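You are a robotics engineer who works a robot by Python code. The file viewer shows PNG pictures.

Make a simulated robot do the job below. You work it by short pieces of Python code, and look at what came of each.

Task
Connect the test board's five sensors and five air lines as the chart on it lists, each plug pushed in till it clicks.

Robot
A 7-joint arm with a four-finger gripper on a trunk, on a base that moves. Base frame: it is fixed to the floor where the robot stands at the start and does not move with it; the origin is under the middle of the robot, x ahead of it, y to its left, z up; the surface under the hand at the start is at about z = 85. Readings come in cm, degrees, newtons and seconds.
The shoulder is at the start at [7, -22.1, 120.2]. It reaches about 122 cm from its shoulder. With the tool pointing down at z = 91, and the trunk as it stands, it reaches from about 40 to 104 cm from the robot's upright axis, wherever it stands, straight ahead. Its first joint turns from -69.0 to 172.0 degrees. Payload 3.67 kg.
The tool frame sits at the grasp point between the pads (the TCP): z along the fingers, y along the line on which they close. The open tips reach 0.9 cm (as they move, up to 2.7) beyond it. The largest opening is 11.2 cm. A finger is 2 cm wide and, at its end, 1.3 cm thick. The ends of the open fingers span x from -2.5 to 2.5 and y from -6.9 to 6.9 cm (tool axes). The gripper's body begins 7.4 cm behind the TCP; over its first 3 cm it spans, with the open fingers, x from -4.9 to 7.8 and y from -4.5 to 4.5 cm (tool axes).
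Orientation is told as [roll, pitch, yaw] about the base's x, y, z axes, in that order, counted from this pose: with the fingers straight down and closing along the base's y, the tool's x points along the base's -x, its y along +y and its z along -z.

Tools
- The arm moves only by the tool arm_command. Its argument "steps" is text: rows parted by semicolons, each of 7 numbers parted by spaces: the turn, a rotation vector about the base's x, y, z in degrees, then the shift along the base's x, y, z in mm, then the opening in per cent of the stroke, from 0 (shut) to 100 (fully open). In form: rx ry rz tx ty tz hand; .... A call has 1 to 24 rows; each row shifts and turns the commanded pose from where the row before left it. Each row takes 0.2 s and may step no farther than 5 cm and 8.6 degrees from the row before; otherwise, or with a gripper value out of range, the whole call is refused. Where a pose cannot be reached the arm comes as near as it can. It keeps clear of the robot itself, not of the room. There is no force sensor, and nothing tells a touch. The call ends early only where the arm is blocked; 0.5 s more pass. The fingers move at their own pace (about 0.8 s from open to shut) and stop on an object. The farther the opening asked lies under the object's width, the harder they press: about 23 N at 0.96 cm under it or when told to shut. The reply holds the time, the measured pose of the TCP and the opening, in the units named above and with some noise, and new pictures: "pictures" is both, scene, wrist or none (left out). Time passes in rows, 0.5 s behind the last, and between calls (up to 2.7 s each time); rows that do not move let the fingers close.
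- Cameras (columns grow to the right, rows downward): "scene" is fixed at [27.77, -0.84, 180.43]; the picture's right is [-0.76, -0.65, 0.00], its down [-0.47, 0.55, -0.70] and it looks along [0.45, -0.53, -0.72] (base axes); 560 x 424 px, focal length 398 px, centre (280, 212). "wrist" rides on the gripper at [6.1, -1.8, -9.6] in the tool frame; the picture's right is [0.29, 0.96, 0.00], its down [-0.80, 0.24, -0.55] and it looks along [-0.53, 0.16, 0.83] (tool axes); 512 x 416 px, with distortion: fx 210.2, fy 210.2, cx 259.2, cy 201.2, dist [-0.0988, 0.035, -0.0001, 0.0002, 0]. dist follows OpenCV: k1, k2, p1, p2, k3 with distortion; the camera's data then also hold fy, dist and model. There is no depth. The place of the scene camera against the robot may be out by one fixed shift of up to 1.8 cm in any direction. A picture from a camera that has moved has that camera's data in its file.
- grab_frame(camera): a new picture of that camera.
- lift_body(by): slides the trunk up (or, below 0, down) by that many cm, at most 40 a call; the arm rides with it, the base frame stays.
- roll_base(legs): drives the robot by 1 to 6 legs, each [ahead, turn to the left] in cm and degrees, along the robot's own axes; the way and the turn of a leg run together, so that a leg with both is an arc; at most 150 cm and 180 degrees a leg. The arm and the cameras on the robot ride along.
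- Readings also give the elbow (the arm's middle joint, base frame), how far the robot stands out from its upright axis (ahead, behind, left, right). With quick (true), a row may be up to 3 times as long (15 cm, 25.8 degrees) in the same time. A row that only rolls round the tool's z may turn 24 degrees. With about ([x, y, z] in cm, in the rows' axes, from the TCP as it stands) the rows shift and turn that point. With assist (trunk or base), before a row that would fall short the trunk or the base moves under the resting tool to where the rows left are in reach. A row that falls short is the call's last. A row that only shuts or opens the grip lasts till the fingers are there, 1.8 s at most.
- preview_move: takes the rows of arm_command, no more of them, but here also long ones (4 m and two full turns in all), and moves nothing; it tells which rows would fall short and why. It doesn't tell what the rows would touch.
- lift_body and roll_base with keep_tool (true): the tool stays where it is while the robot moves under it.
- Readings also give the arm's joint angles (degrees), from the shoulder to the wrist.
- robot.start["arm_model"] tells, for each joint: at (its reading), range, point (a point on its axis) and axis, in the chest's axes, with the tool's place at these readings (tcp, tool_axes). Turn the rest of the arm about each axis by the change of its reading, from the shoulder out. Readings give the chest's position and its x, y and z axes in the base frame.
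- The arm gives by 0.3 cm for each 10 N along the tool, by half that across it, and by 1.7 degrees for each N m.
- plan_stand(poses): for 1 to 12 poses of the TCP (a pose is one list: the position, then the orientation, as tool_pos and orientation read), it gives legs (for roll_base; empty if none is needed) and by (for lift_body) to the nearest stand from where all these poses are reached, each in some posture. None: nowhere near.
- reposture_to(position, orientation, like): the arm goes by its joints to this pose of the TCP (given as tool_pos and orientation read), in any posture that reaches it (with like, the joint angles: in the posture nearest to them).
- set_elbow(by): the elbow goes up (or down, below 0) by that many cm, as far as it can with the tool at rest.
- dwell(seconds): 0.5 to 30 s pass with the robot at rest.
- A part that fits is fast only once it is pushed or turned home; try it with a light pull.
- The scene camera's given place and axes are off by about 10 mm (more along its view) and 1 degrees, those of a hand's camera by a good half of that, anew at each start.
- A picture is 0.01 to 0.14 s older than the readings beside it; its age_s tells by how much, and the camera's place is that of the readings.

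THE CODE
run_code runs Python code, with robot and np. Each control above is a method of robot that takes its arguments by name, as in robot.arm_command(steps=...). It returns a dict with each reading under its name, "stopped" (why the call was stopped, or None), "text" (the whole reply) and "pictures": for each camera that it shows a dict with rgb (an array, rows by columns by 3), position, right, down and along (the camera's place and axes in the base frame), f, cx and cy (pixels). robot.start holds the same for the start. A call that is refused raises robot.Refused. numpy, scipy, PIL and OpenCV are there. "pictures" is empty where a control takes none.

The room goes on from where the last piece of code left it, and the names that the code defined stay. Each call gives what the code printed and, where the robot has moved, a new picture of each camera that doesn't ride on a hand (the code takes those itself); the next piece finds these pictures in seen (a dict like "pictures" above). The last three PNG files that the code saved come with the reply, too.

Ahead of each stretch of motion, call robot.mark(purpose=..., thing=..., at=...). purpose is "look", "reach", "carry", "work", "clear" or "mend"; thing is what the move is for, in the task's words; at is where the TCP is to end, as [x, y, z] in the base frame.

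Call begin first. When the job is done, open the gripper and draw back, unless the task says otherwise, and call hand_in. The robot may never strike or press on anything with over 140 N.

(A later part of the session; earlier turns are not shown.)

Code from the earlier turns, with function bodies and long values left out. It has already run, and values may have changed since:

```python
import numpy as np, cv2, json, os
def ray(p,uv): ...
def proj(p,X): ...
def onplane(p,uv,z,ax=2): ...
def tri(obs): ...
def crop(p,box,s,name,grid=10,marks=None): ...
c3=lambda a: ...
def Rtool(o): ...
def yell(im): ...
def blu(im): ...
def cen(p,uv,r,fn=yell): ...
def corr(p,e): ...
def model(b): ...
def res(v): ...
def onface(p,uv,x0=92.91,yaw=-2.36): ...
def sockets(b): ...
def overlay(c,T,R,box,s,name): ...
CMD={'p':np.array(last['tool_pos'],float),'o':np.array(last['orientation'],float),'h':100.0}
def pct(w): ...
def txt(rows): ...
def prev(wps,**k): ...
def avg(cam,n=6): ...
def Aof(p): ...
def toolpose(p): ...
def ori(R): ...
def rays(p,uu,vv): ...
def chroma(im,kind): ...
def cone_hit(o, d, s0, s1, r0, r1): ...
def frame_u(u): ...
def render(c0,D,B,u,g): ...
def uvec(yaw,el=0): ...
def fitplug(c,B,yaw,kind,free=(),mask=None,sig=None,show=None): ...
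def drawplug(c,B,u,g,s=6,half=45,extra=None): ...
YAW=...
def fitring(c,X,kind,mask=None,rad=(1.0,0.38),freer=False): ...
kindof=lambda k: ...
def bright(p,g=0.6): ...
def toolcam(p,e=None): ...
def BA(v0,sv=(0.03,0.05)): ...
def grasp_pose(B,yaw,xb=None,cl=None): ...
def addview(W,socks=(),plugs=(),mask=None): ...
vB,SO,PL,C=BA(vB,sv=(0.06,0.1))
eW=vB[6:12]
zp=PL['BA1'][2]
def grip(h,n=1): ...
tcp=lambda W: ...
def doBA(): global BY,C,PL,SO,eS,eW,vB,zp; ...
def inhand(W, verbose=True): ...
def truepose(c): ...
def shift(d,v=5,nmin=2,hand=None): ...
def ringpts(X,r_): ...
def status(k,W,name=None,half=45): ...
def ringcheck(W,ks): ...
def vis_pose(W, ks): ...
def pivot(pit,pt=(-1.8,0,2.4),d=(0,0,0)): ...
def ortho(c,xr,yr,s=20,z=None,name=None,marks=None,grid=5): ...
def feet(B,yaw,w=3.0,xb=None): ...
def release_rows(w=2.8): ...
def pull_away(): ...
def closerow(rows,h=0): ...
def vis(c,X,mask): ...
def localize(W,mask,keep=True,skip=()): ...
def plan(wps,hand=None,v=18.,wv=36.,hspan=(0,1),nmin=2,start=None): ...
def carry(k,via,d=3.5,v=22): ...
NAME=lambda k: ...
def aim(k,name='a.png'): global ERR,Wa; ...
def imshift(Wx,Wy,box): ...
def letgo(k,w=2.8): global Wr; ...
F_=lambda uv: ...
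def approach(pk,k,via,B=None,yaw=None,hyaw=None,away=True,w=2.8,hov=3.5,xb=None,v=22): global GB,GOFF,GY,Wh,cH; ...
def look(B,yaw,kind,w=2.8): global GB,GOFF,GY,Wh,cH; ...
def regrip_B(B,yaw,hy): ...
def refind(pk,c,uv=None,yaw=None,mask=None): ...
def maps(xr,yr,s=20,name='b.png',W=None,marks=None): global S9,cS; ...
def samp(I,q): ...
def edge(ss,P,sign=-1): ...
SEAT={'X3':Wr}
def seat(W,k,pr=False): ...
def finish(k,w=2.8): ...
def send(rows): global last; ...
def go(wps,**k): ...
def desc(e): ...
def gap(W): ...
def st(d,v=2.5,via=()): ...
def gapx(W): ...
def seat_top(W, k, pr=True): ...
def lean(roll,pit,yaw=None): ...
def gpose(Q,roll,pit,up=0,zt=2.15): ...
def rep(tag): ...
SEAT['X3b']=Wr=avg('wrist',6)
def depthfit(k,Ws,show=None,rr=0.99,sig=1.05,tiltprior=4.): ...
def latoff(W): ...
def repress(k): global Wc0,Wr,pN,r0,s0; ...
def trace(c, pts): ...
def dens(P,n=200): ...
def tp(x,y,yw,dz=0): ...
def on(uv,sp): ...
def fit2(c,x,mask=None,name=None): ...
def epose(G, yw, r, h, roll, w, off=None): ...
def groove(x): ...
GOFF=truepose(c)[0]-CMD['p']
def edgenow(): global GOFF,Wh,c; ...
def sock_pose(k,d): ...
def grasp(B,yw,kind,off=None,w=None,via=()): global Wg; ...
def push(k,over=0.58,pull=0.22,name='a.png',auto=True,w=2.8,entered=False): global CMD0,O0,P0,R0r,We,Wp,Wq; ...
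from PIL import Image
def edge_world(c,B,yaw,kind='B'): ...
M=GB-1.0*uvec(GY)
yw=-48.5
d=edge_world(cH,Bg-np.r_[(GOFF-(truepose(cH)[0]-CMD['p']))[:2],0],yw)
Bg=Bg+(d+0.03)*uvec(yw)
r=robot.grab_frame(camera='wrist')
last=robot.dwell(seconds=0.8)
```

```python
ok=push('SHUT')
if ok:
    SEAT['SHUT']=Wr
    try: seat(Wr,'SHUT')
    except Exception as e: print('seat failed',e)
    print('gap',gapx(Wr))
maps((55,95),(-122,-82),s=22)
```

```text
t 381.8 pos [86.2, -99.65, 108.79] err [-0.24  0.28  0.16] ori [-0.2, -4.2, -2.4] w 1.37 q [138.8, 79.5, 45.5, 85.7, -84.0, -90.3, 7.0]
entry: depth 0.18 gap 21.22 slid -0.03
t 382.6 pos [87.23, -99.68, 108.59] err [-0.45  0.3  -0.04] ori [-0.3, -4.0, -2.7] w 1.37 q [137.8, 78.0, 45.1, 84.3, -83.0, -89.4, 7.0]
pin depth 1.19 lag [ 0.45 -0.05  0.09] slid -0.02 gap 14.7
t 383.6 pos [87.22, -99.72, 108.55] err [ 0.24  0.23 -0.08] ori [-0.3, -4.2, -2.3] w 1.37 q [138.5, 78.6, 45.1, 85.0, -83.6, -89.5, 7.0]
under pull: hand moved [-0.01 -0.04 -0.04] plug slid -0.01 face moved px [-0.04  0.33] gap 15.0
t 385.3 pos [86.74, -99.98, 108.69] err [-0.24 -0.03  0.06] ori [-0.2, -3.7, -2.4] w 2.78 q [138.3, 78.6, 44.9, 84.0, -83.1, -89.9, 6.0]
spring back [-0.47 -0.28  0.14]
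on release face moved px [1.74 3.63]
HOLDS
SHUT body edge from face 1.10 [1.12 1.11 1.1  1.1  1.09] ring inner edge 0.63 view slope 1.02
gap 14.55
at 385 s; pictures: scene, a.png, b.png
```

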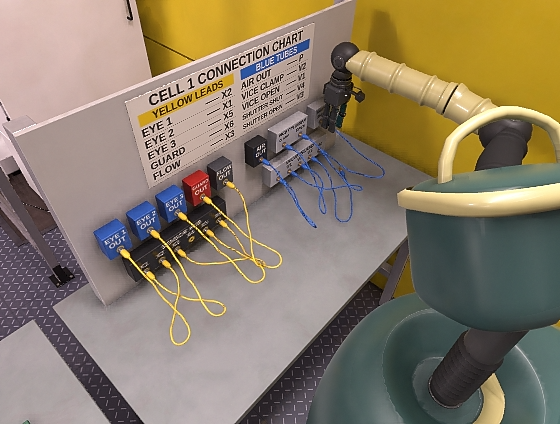

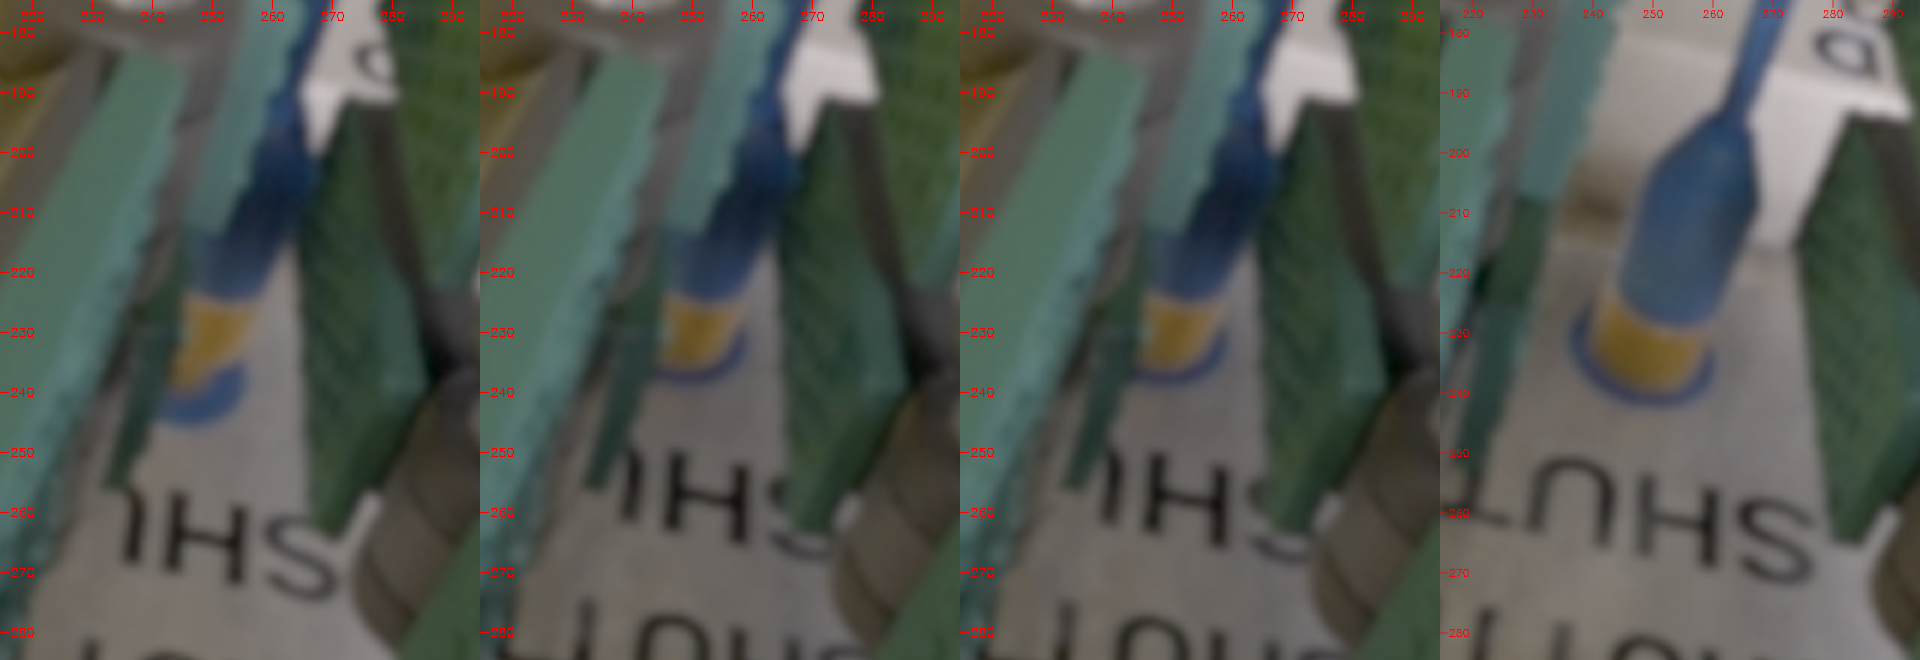

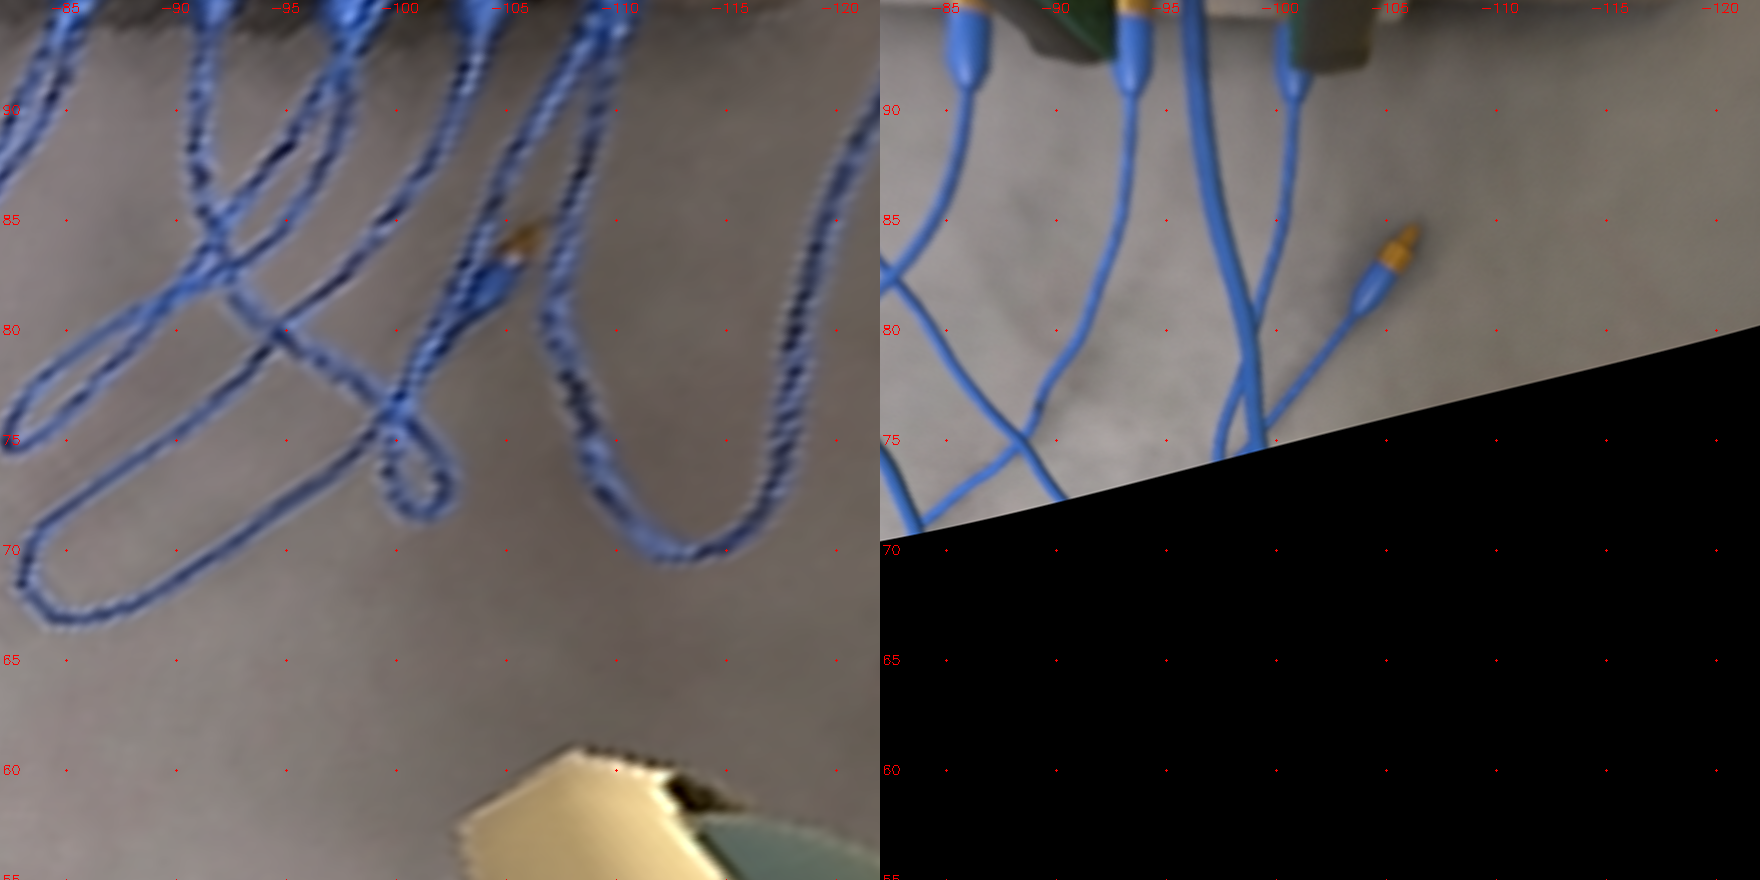

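```python
cW=corr(avg('wrist',4),eW)
PL['BD2']=np.array([81.85,-104.35,zp]);YAW['BD2']=-35
Bw,yww=refind('BD2',cW)
Bd=np.array([82.85,-105.05,zp])
approach('BD2','SOPEN',[(np.array([82.5,-107.0,111.5]),np.array([0,-4,-10.])),(np.array([79.5,-110.0,101.0]),np.array([0,-4,-28.])),(np.array([79.0,-108.8,92.6]),np.array([0,-4,-35.]))],B=Bd,yaw=-35,v=18)
```

```text
BD2 [  82.76 -104.93   85.61] -34.9 0.045
t 389.0 pos [80.0, -103.22, 91.29] err [-0.25  0.04  0.06] ori [-0.1, -4.0, -35.0] w 2.78 q [137.1, 89.3, 36.2, 91.8, -93.5, -80.3, 39.2]
no landmarks
plug [  82.65 -104.87   85.61] moved [-0.2   0.18  0.  ] yaw -33.6 fit 0.078 GOFF [-0.27  0.1   0.16]
at 389 s; pictures: scene, b.png
```

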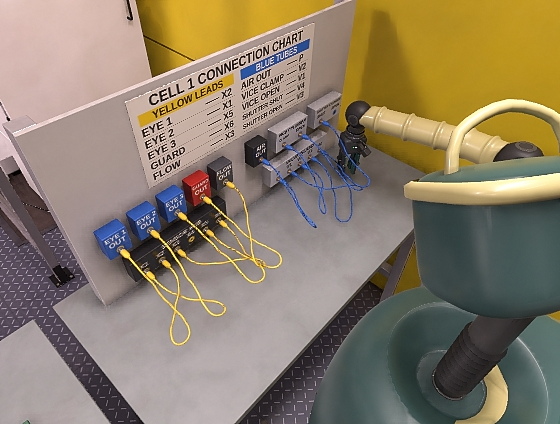

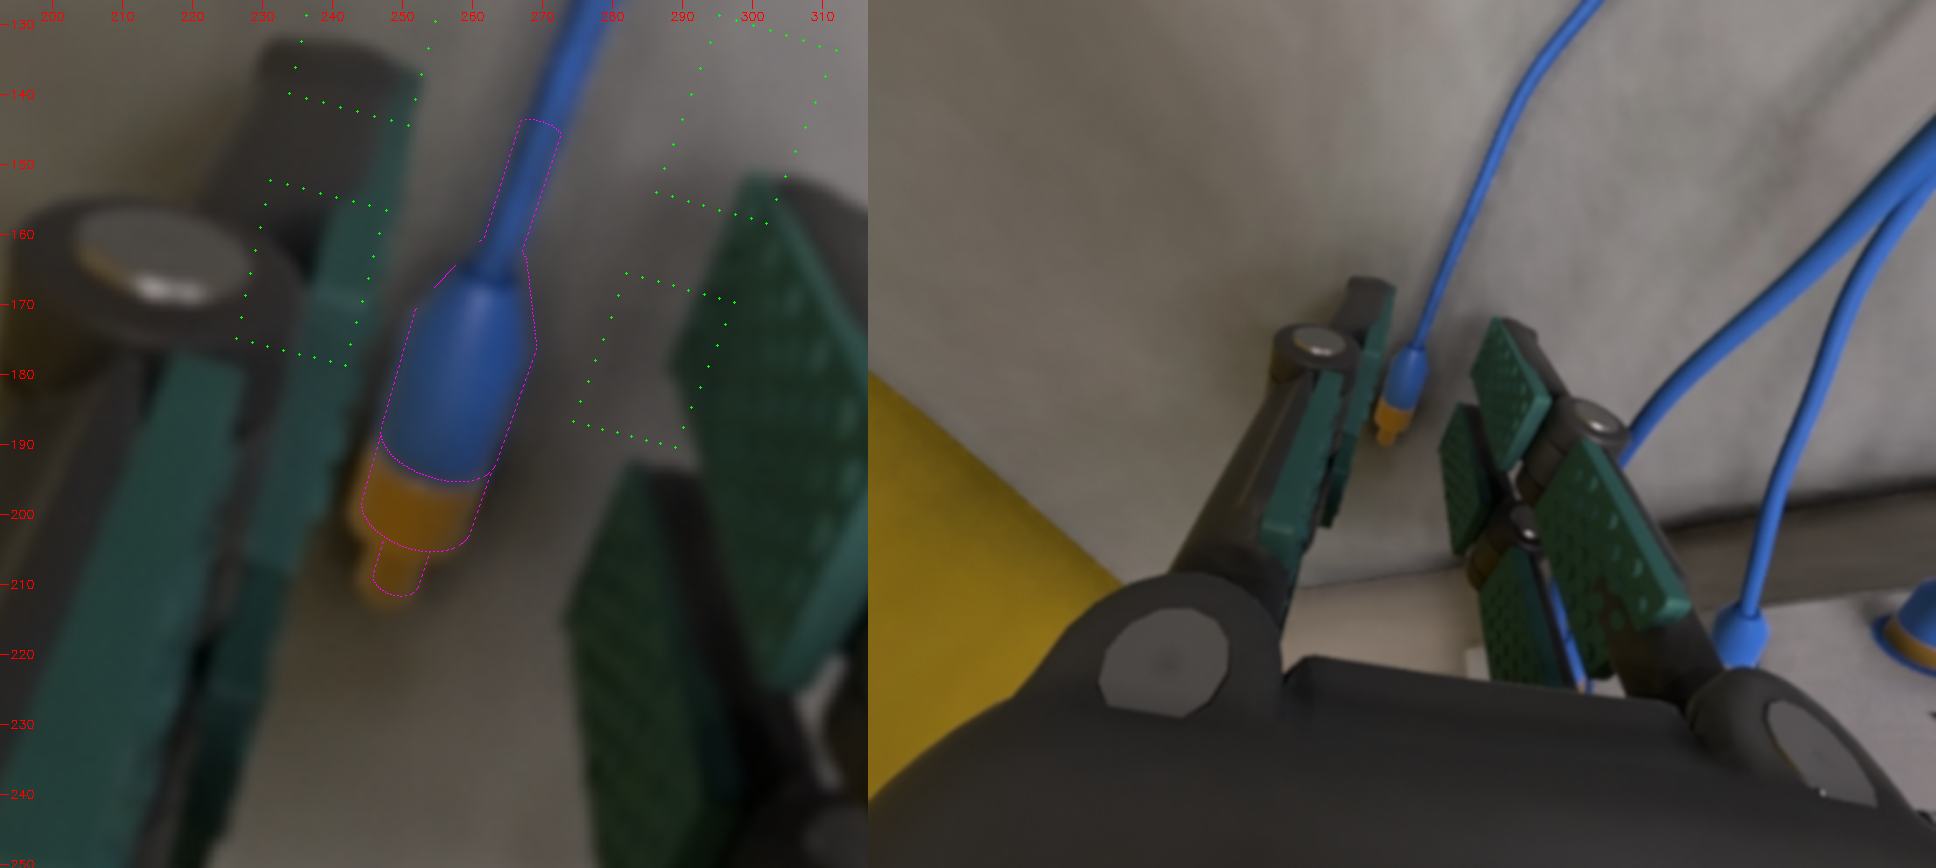

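```python
S9=avg('scene')
a=crop(bright(S9,0.8) if False else S9['rgb'],(300,95,400,215),9,None)
Image.fromarray(np.asarray(a)).save('a.png')
look(GB,GY,'B')
M=GB-1.0*uvec(GY);yw=-35.5;Bg=M+1.0*uvec(yw)
d=edge_world(cH,Bg-np.r_[(GOFF-(truepose(cH)[0]-CMD['p']))[:2],0],yw);print('edge',d)
```

```text
no landmarks
plug [  82.65 -104.86   85.61] moved [-0.  0.  0.] yaw -33.6 fit 0.078 GOFF [-0.27  0.1   0.16]
edge 0.15114089788124263
at 389 s; pictures: a.png, b.png
```

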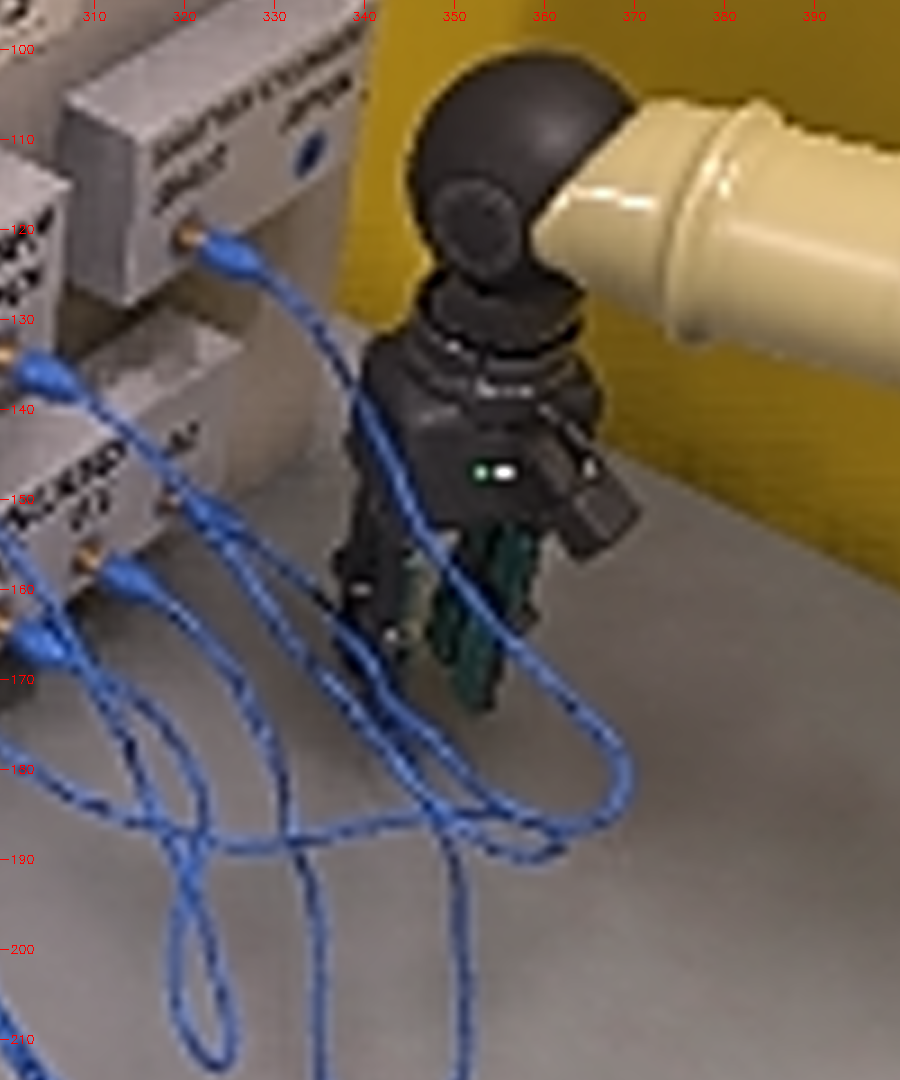

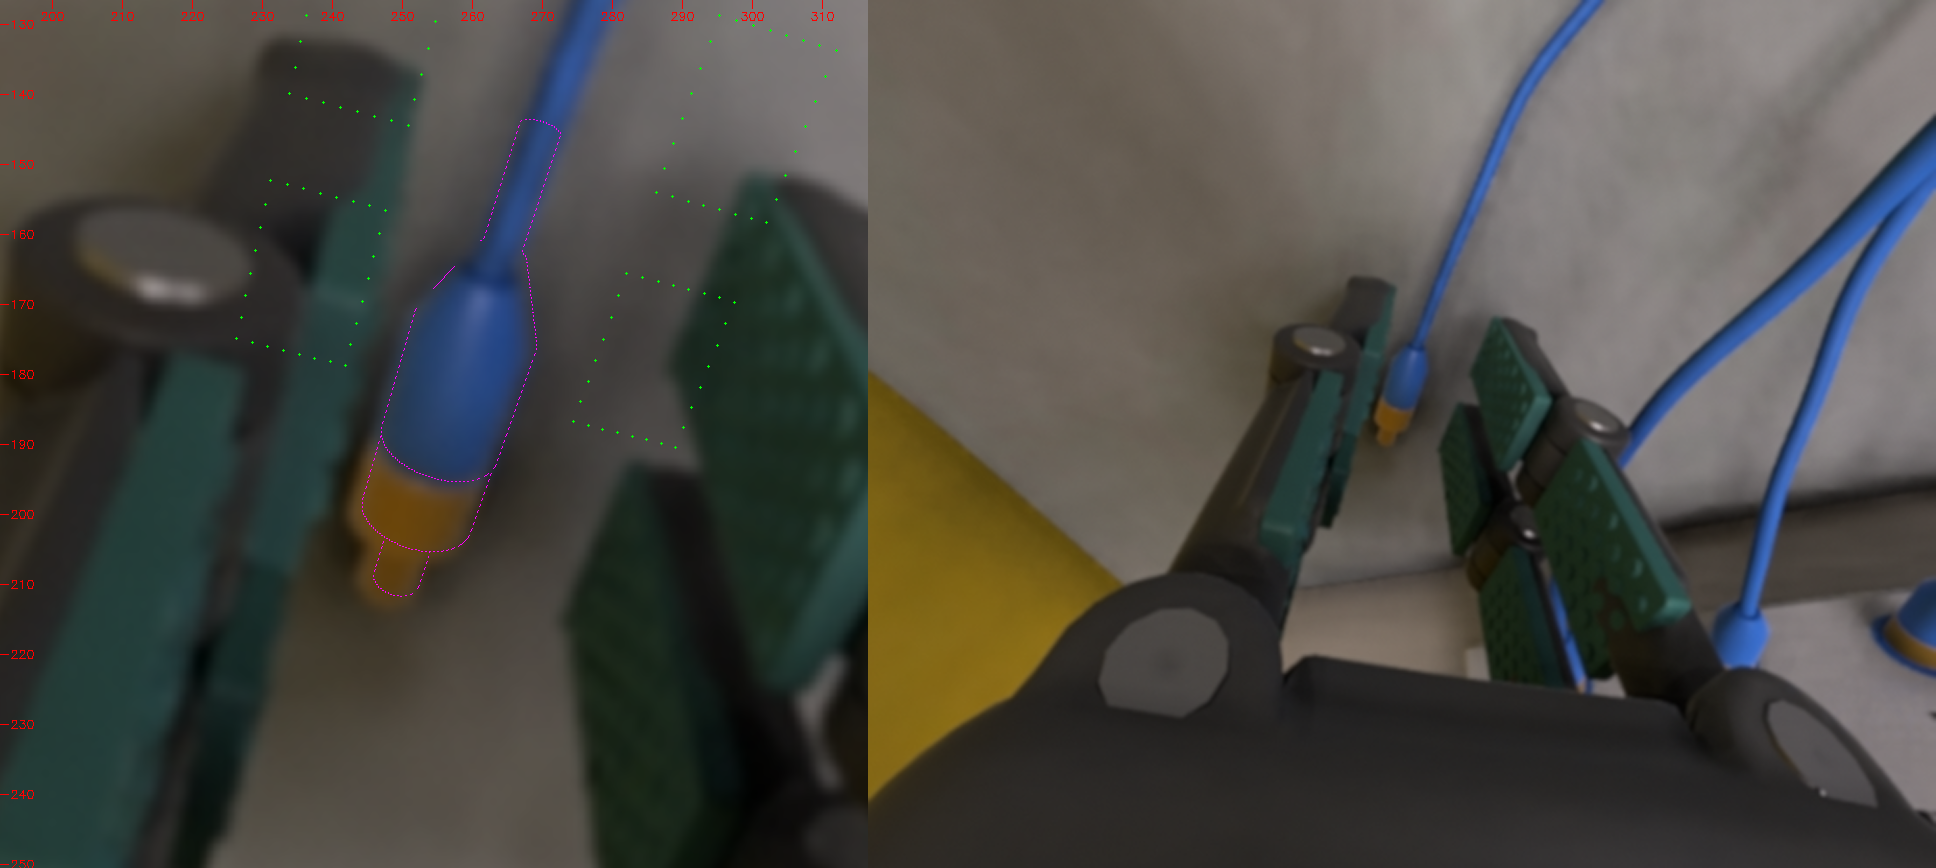

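```python
Bg=Bg+(d+0.03)*uvec(yw)
grasp(Bg,yw,'B',off=GOFF)
carry('SOPEN',[(np.array([80.0,-105.0,90.5]),np.array([0,-4,-33.])),(np.array([79.8,-108.6,95.5]),np.array([0,-4,-20.])),(np.array([80.6,-108.2,105.5]),np.array([0,-4,-5.]))],v=17)
```

```text
t 390.4 pos [79.93, -103.11, 87.83] err [-0.38  0.03  0.1 ] ori [-0.2, -3.8, -35.5] w 2.85 q [134.4, 88.0, 33.7, 90.3, -92.3, -75.2, 39.3]
height error -0.01
t 391.4 pos [80.01, -102.97, 87.85] err [-0.3   0.17  0.12] ori [0.0, -4.0, -35.8] w 1.42 q [134.0, 87.8, 33.3, 89.3, -91.4, -74.2, 38.6]
at grip 0.0
edge shift along axis 0.015 step 0.82
t 394.0 pos [82.24, -107.21, 108.59] err [-0.1   0.36  0.05] ori [-0.3, -4.0, -2.4] w 1.42 q [145.6, 84.5, 42.8, 83.2, -88.3, -94.6, 0.8]
at 394 s; pictures: scene
```

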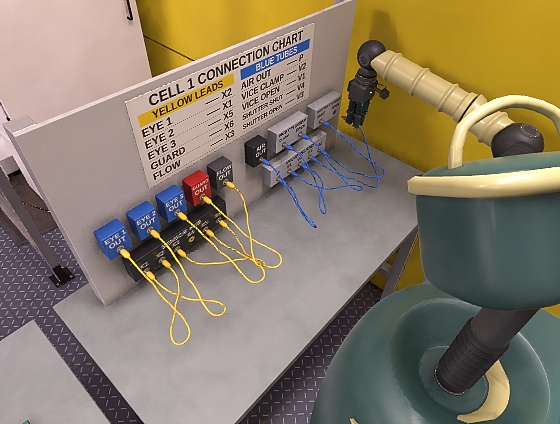

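```python
aim('SOPEN','c.png')
S9=avg('scene')
Image.fromarray(np.asarray(crop(S9['rgb'],(280,60,400,230),6,None))).save('a.png')
```

```text
marks ['SOPEN'] rms 0.16 fix [-0.02  0.07 -0.01] true-CMD [-0.24  0.3  -0.04] [-0.24 -0.01 -0.25]
edge shift along axis 0.024 step 0.75
ring fit [-0.   -0.01  0.  ] 4.3 socket - tip [ 3.57 -0.13  0.2 ]
at 395 s; pictures: c.png, a.png
```

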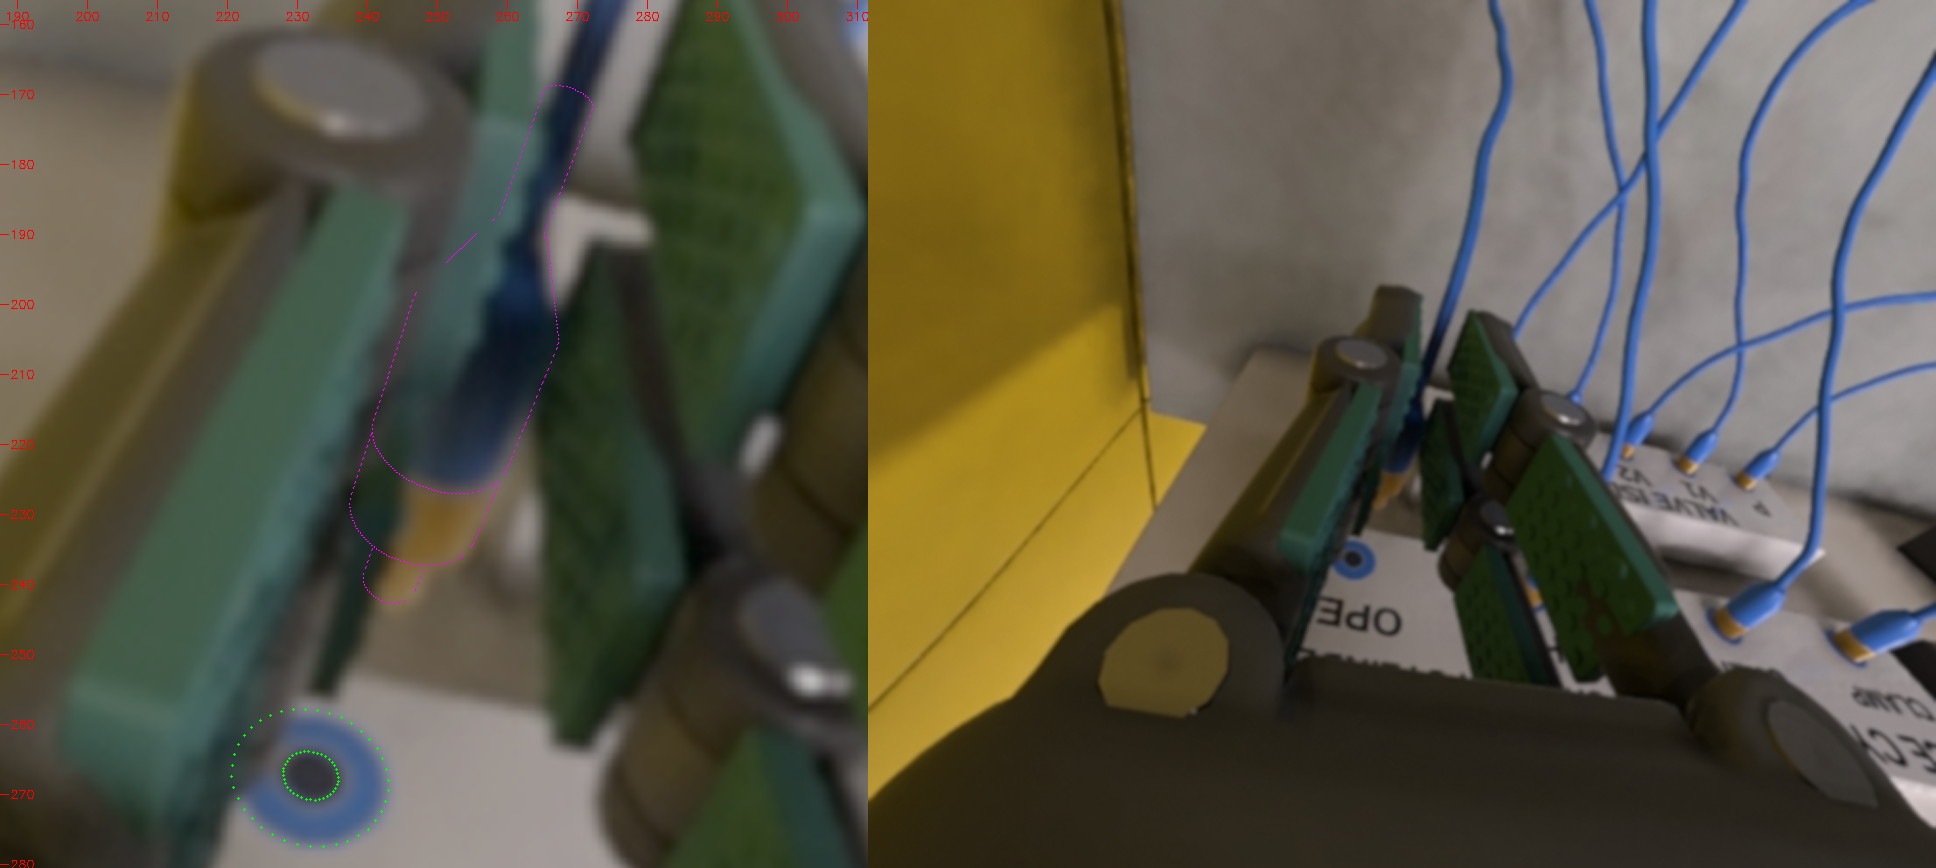

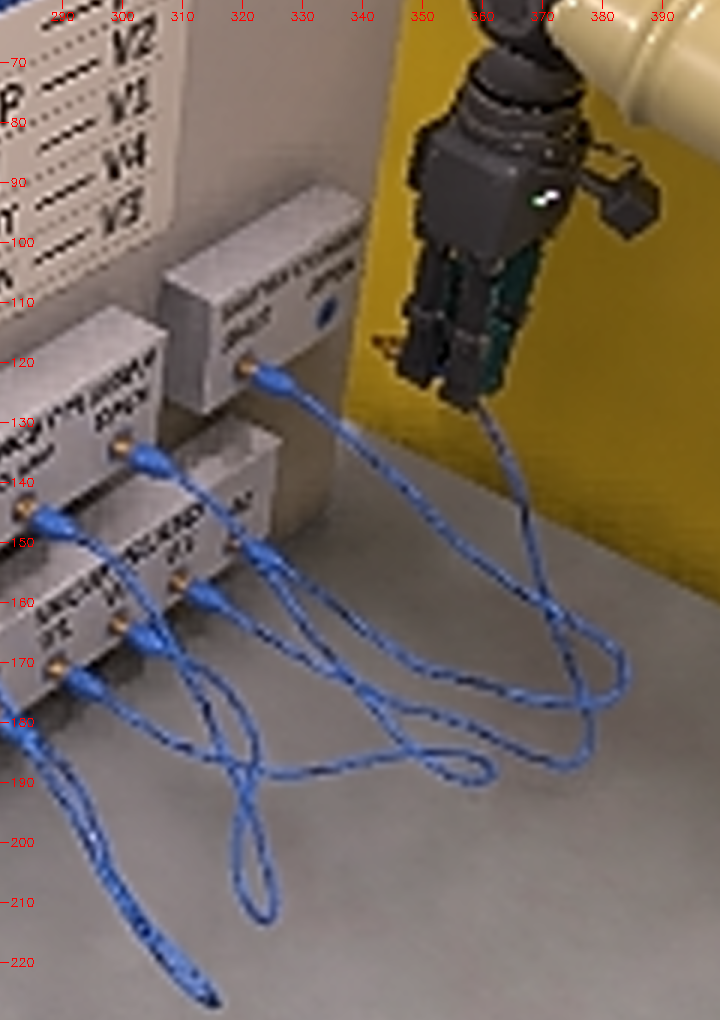

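```python
ok=push('SOPEN')
if ok:
    SEAT['SOPEN']=Wr
    try: seat(Wr,'SOPEN')
    except Exception as e: print('seat failed',e)
    print('gap',gapx(Wr))
```

```text
t 396.3 pos [86.12, -107.8, 108.79] err [-0.19  0.09  0.04] ori [-0.3, -3.6, -2.4] w 1.42 q [140.3, 78.3, 42.4, 76.3, -83.2, -90.5, -1.8]
entry: depth 0.33 gap 19.1 slid -0.01
t 397.4 pos [86.8, -107.81, 108.71] err [-0.75  0.13 -0.04] ori [-0.2, -3.3, -2.2] w 1.42 q [138.5, 76.5, 42.0, 73.6, -81.2, -89.1, -3.6]
pin depth 0.88 lag [0.65 0.26 0.08] slid -0.13 gap 14.85
t 398.2 pos [86.89, -107.86, 108.68] err [ 0.09  0.05 -0.07] ori [-0.1, -4.0, -1.9] w 1.42 q [139.4, 77.6, 42.0, 74.6, -82.0, -89.0, -3.4]
under pull: hand moved [ 0.09 -0.05 -0.03] plug slid -0.03 face moved px [-0.03  0.19] gap 14.95
t 399.9 pos [86.51, -107.72, 108.89] err [-0.29  0.19  0.14] ori [-0.1, -3.7, -2.6] w 2.79 q [140.3, 77.7, 42.0, 75.7, -82.5, -90.0, -1.8]
spring back [-0.38  0.13  0.21]
on release face moved px [-0.37  0.06]
HOLDS
SOPEN body edge from face 1.10 [1.11 1.09 1.1  1.1  1.11] ring inner edge 0.62 view slope 1.04
gap 13.9
at 400 s; pictures: scene, a.png
```

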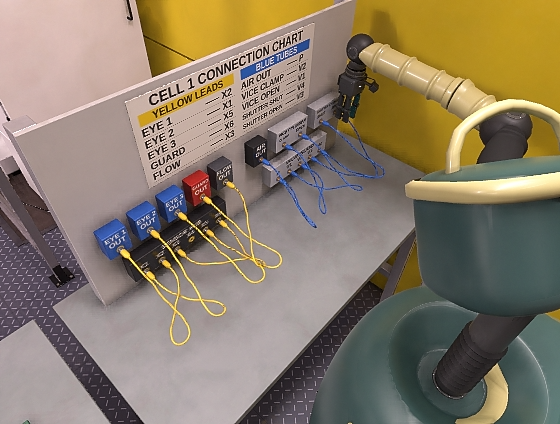

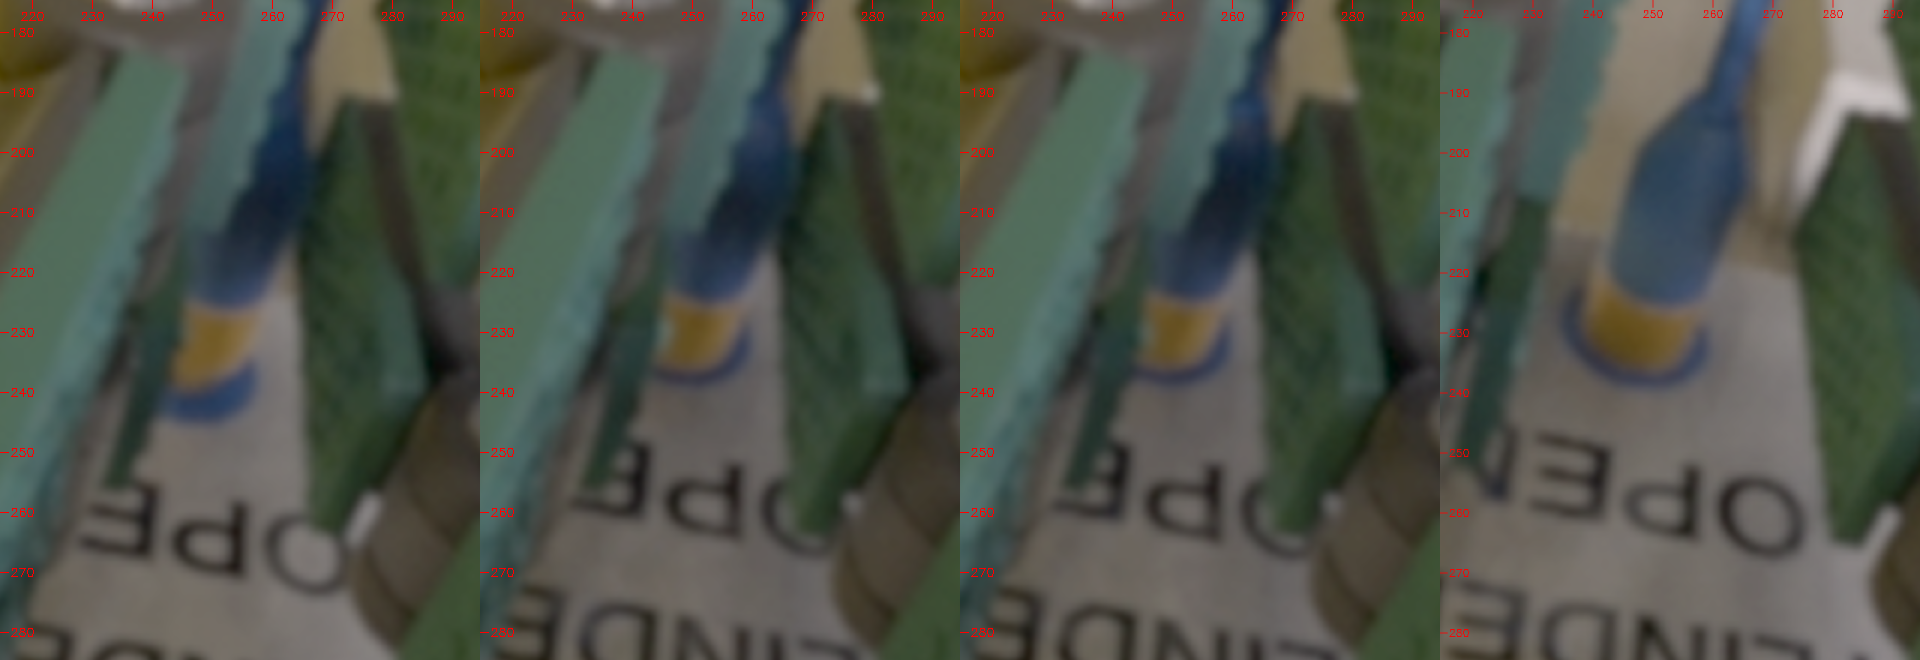

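```python
W_last=avg('wrist',6)
end=np.array([73.,-101.,121.])
robot.mark(purpose='clear',thing='test board with all leads and tubes connected',at=end.tolist())
go([pull_away(),(np.array([81.,-106.,117.]),CMD['o'].copy()),(end,CMD['o'].copy())],v=20,hand=100,hspan=(0.35,0.9))
```

```text
t 402.7 pos [73.04, -100.89, 121.34] err [0.04 0.11 0.34] ori [-0.2, -3.5, -2.5] w 11.19 q [159.9, 91.3, 49.4, 95.0, -90.4, -115.9, 7.8]
at 403 s; pictures: scene
```

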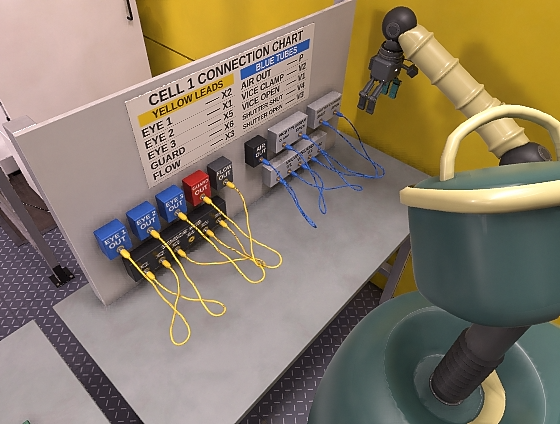

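```python
S9=avg('scene',12);W9=avg('wrist',6)
Image.fromarray(np.asarray(crop(S9['rgb'],(85,150,295,355),8,None))).save('a.png')
Image.fromarray(np.asarray(crop(S9['rgb'],(230,75,400,240),10,None))).save('b.png')
Image.fromarray(np.asarray(crop(S9['rgb'],(120,15,325,195),8,None))).save('c.png')
```

```text
at 403 s; pictures: a.png, b.png, c.png
```

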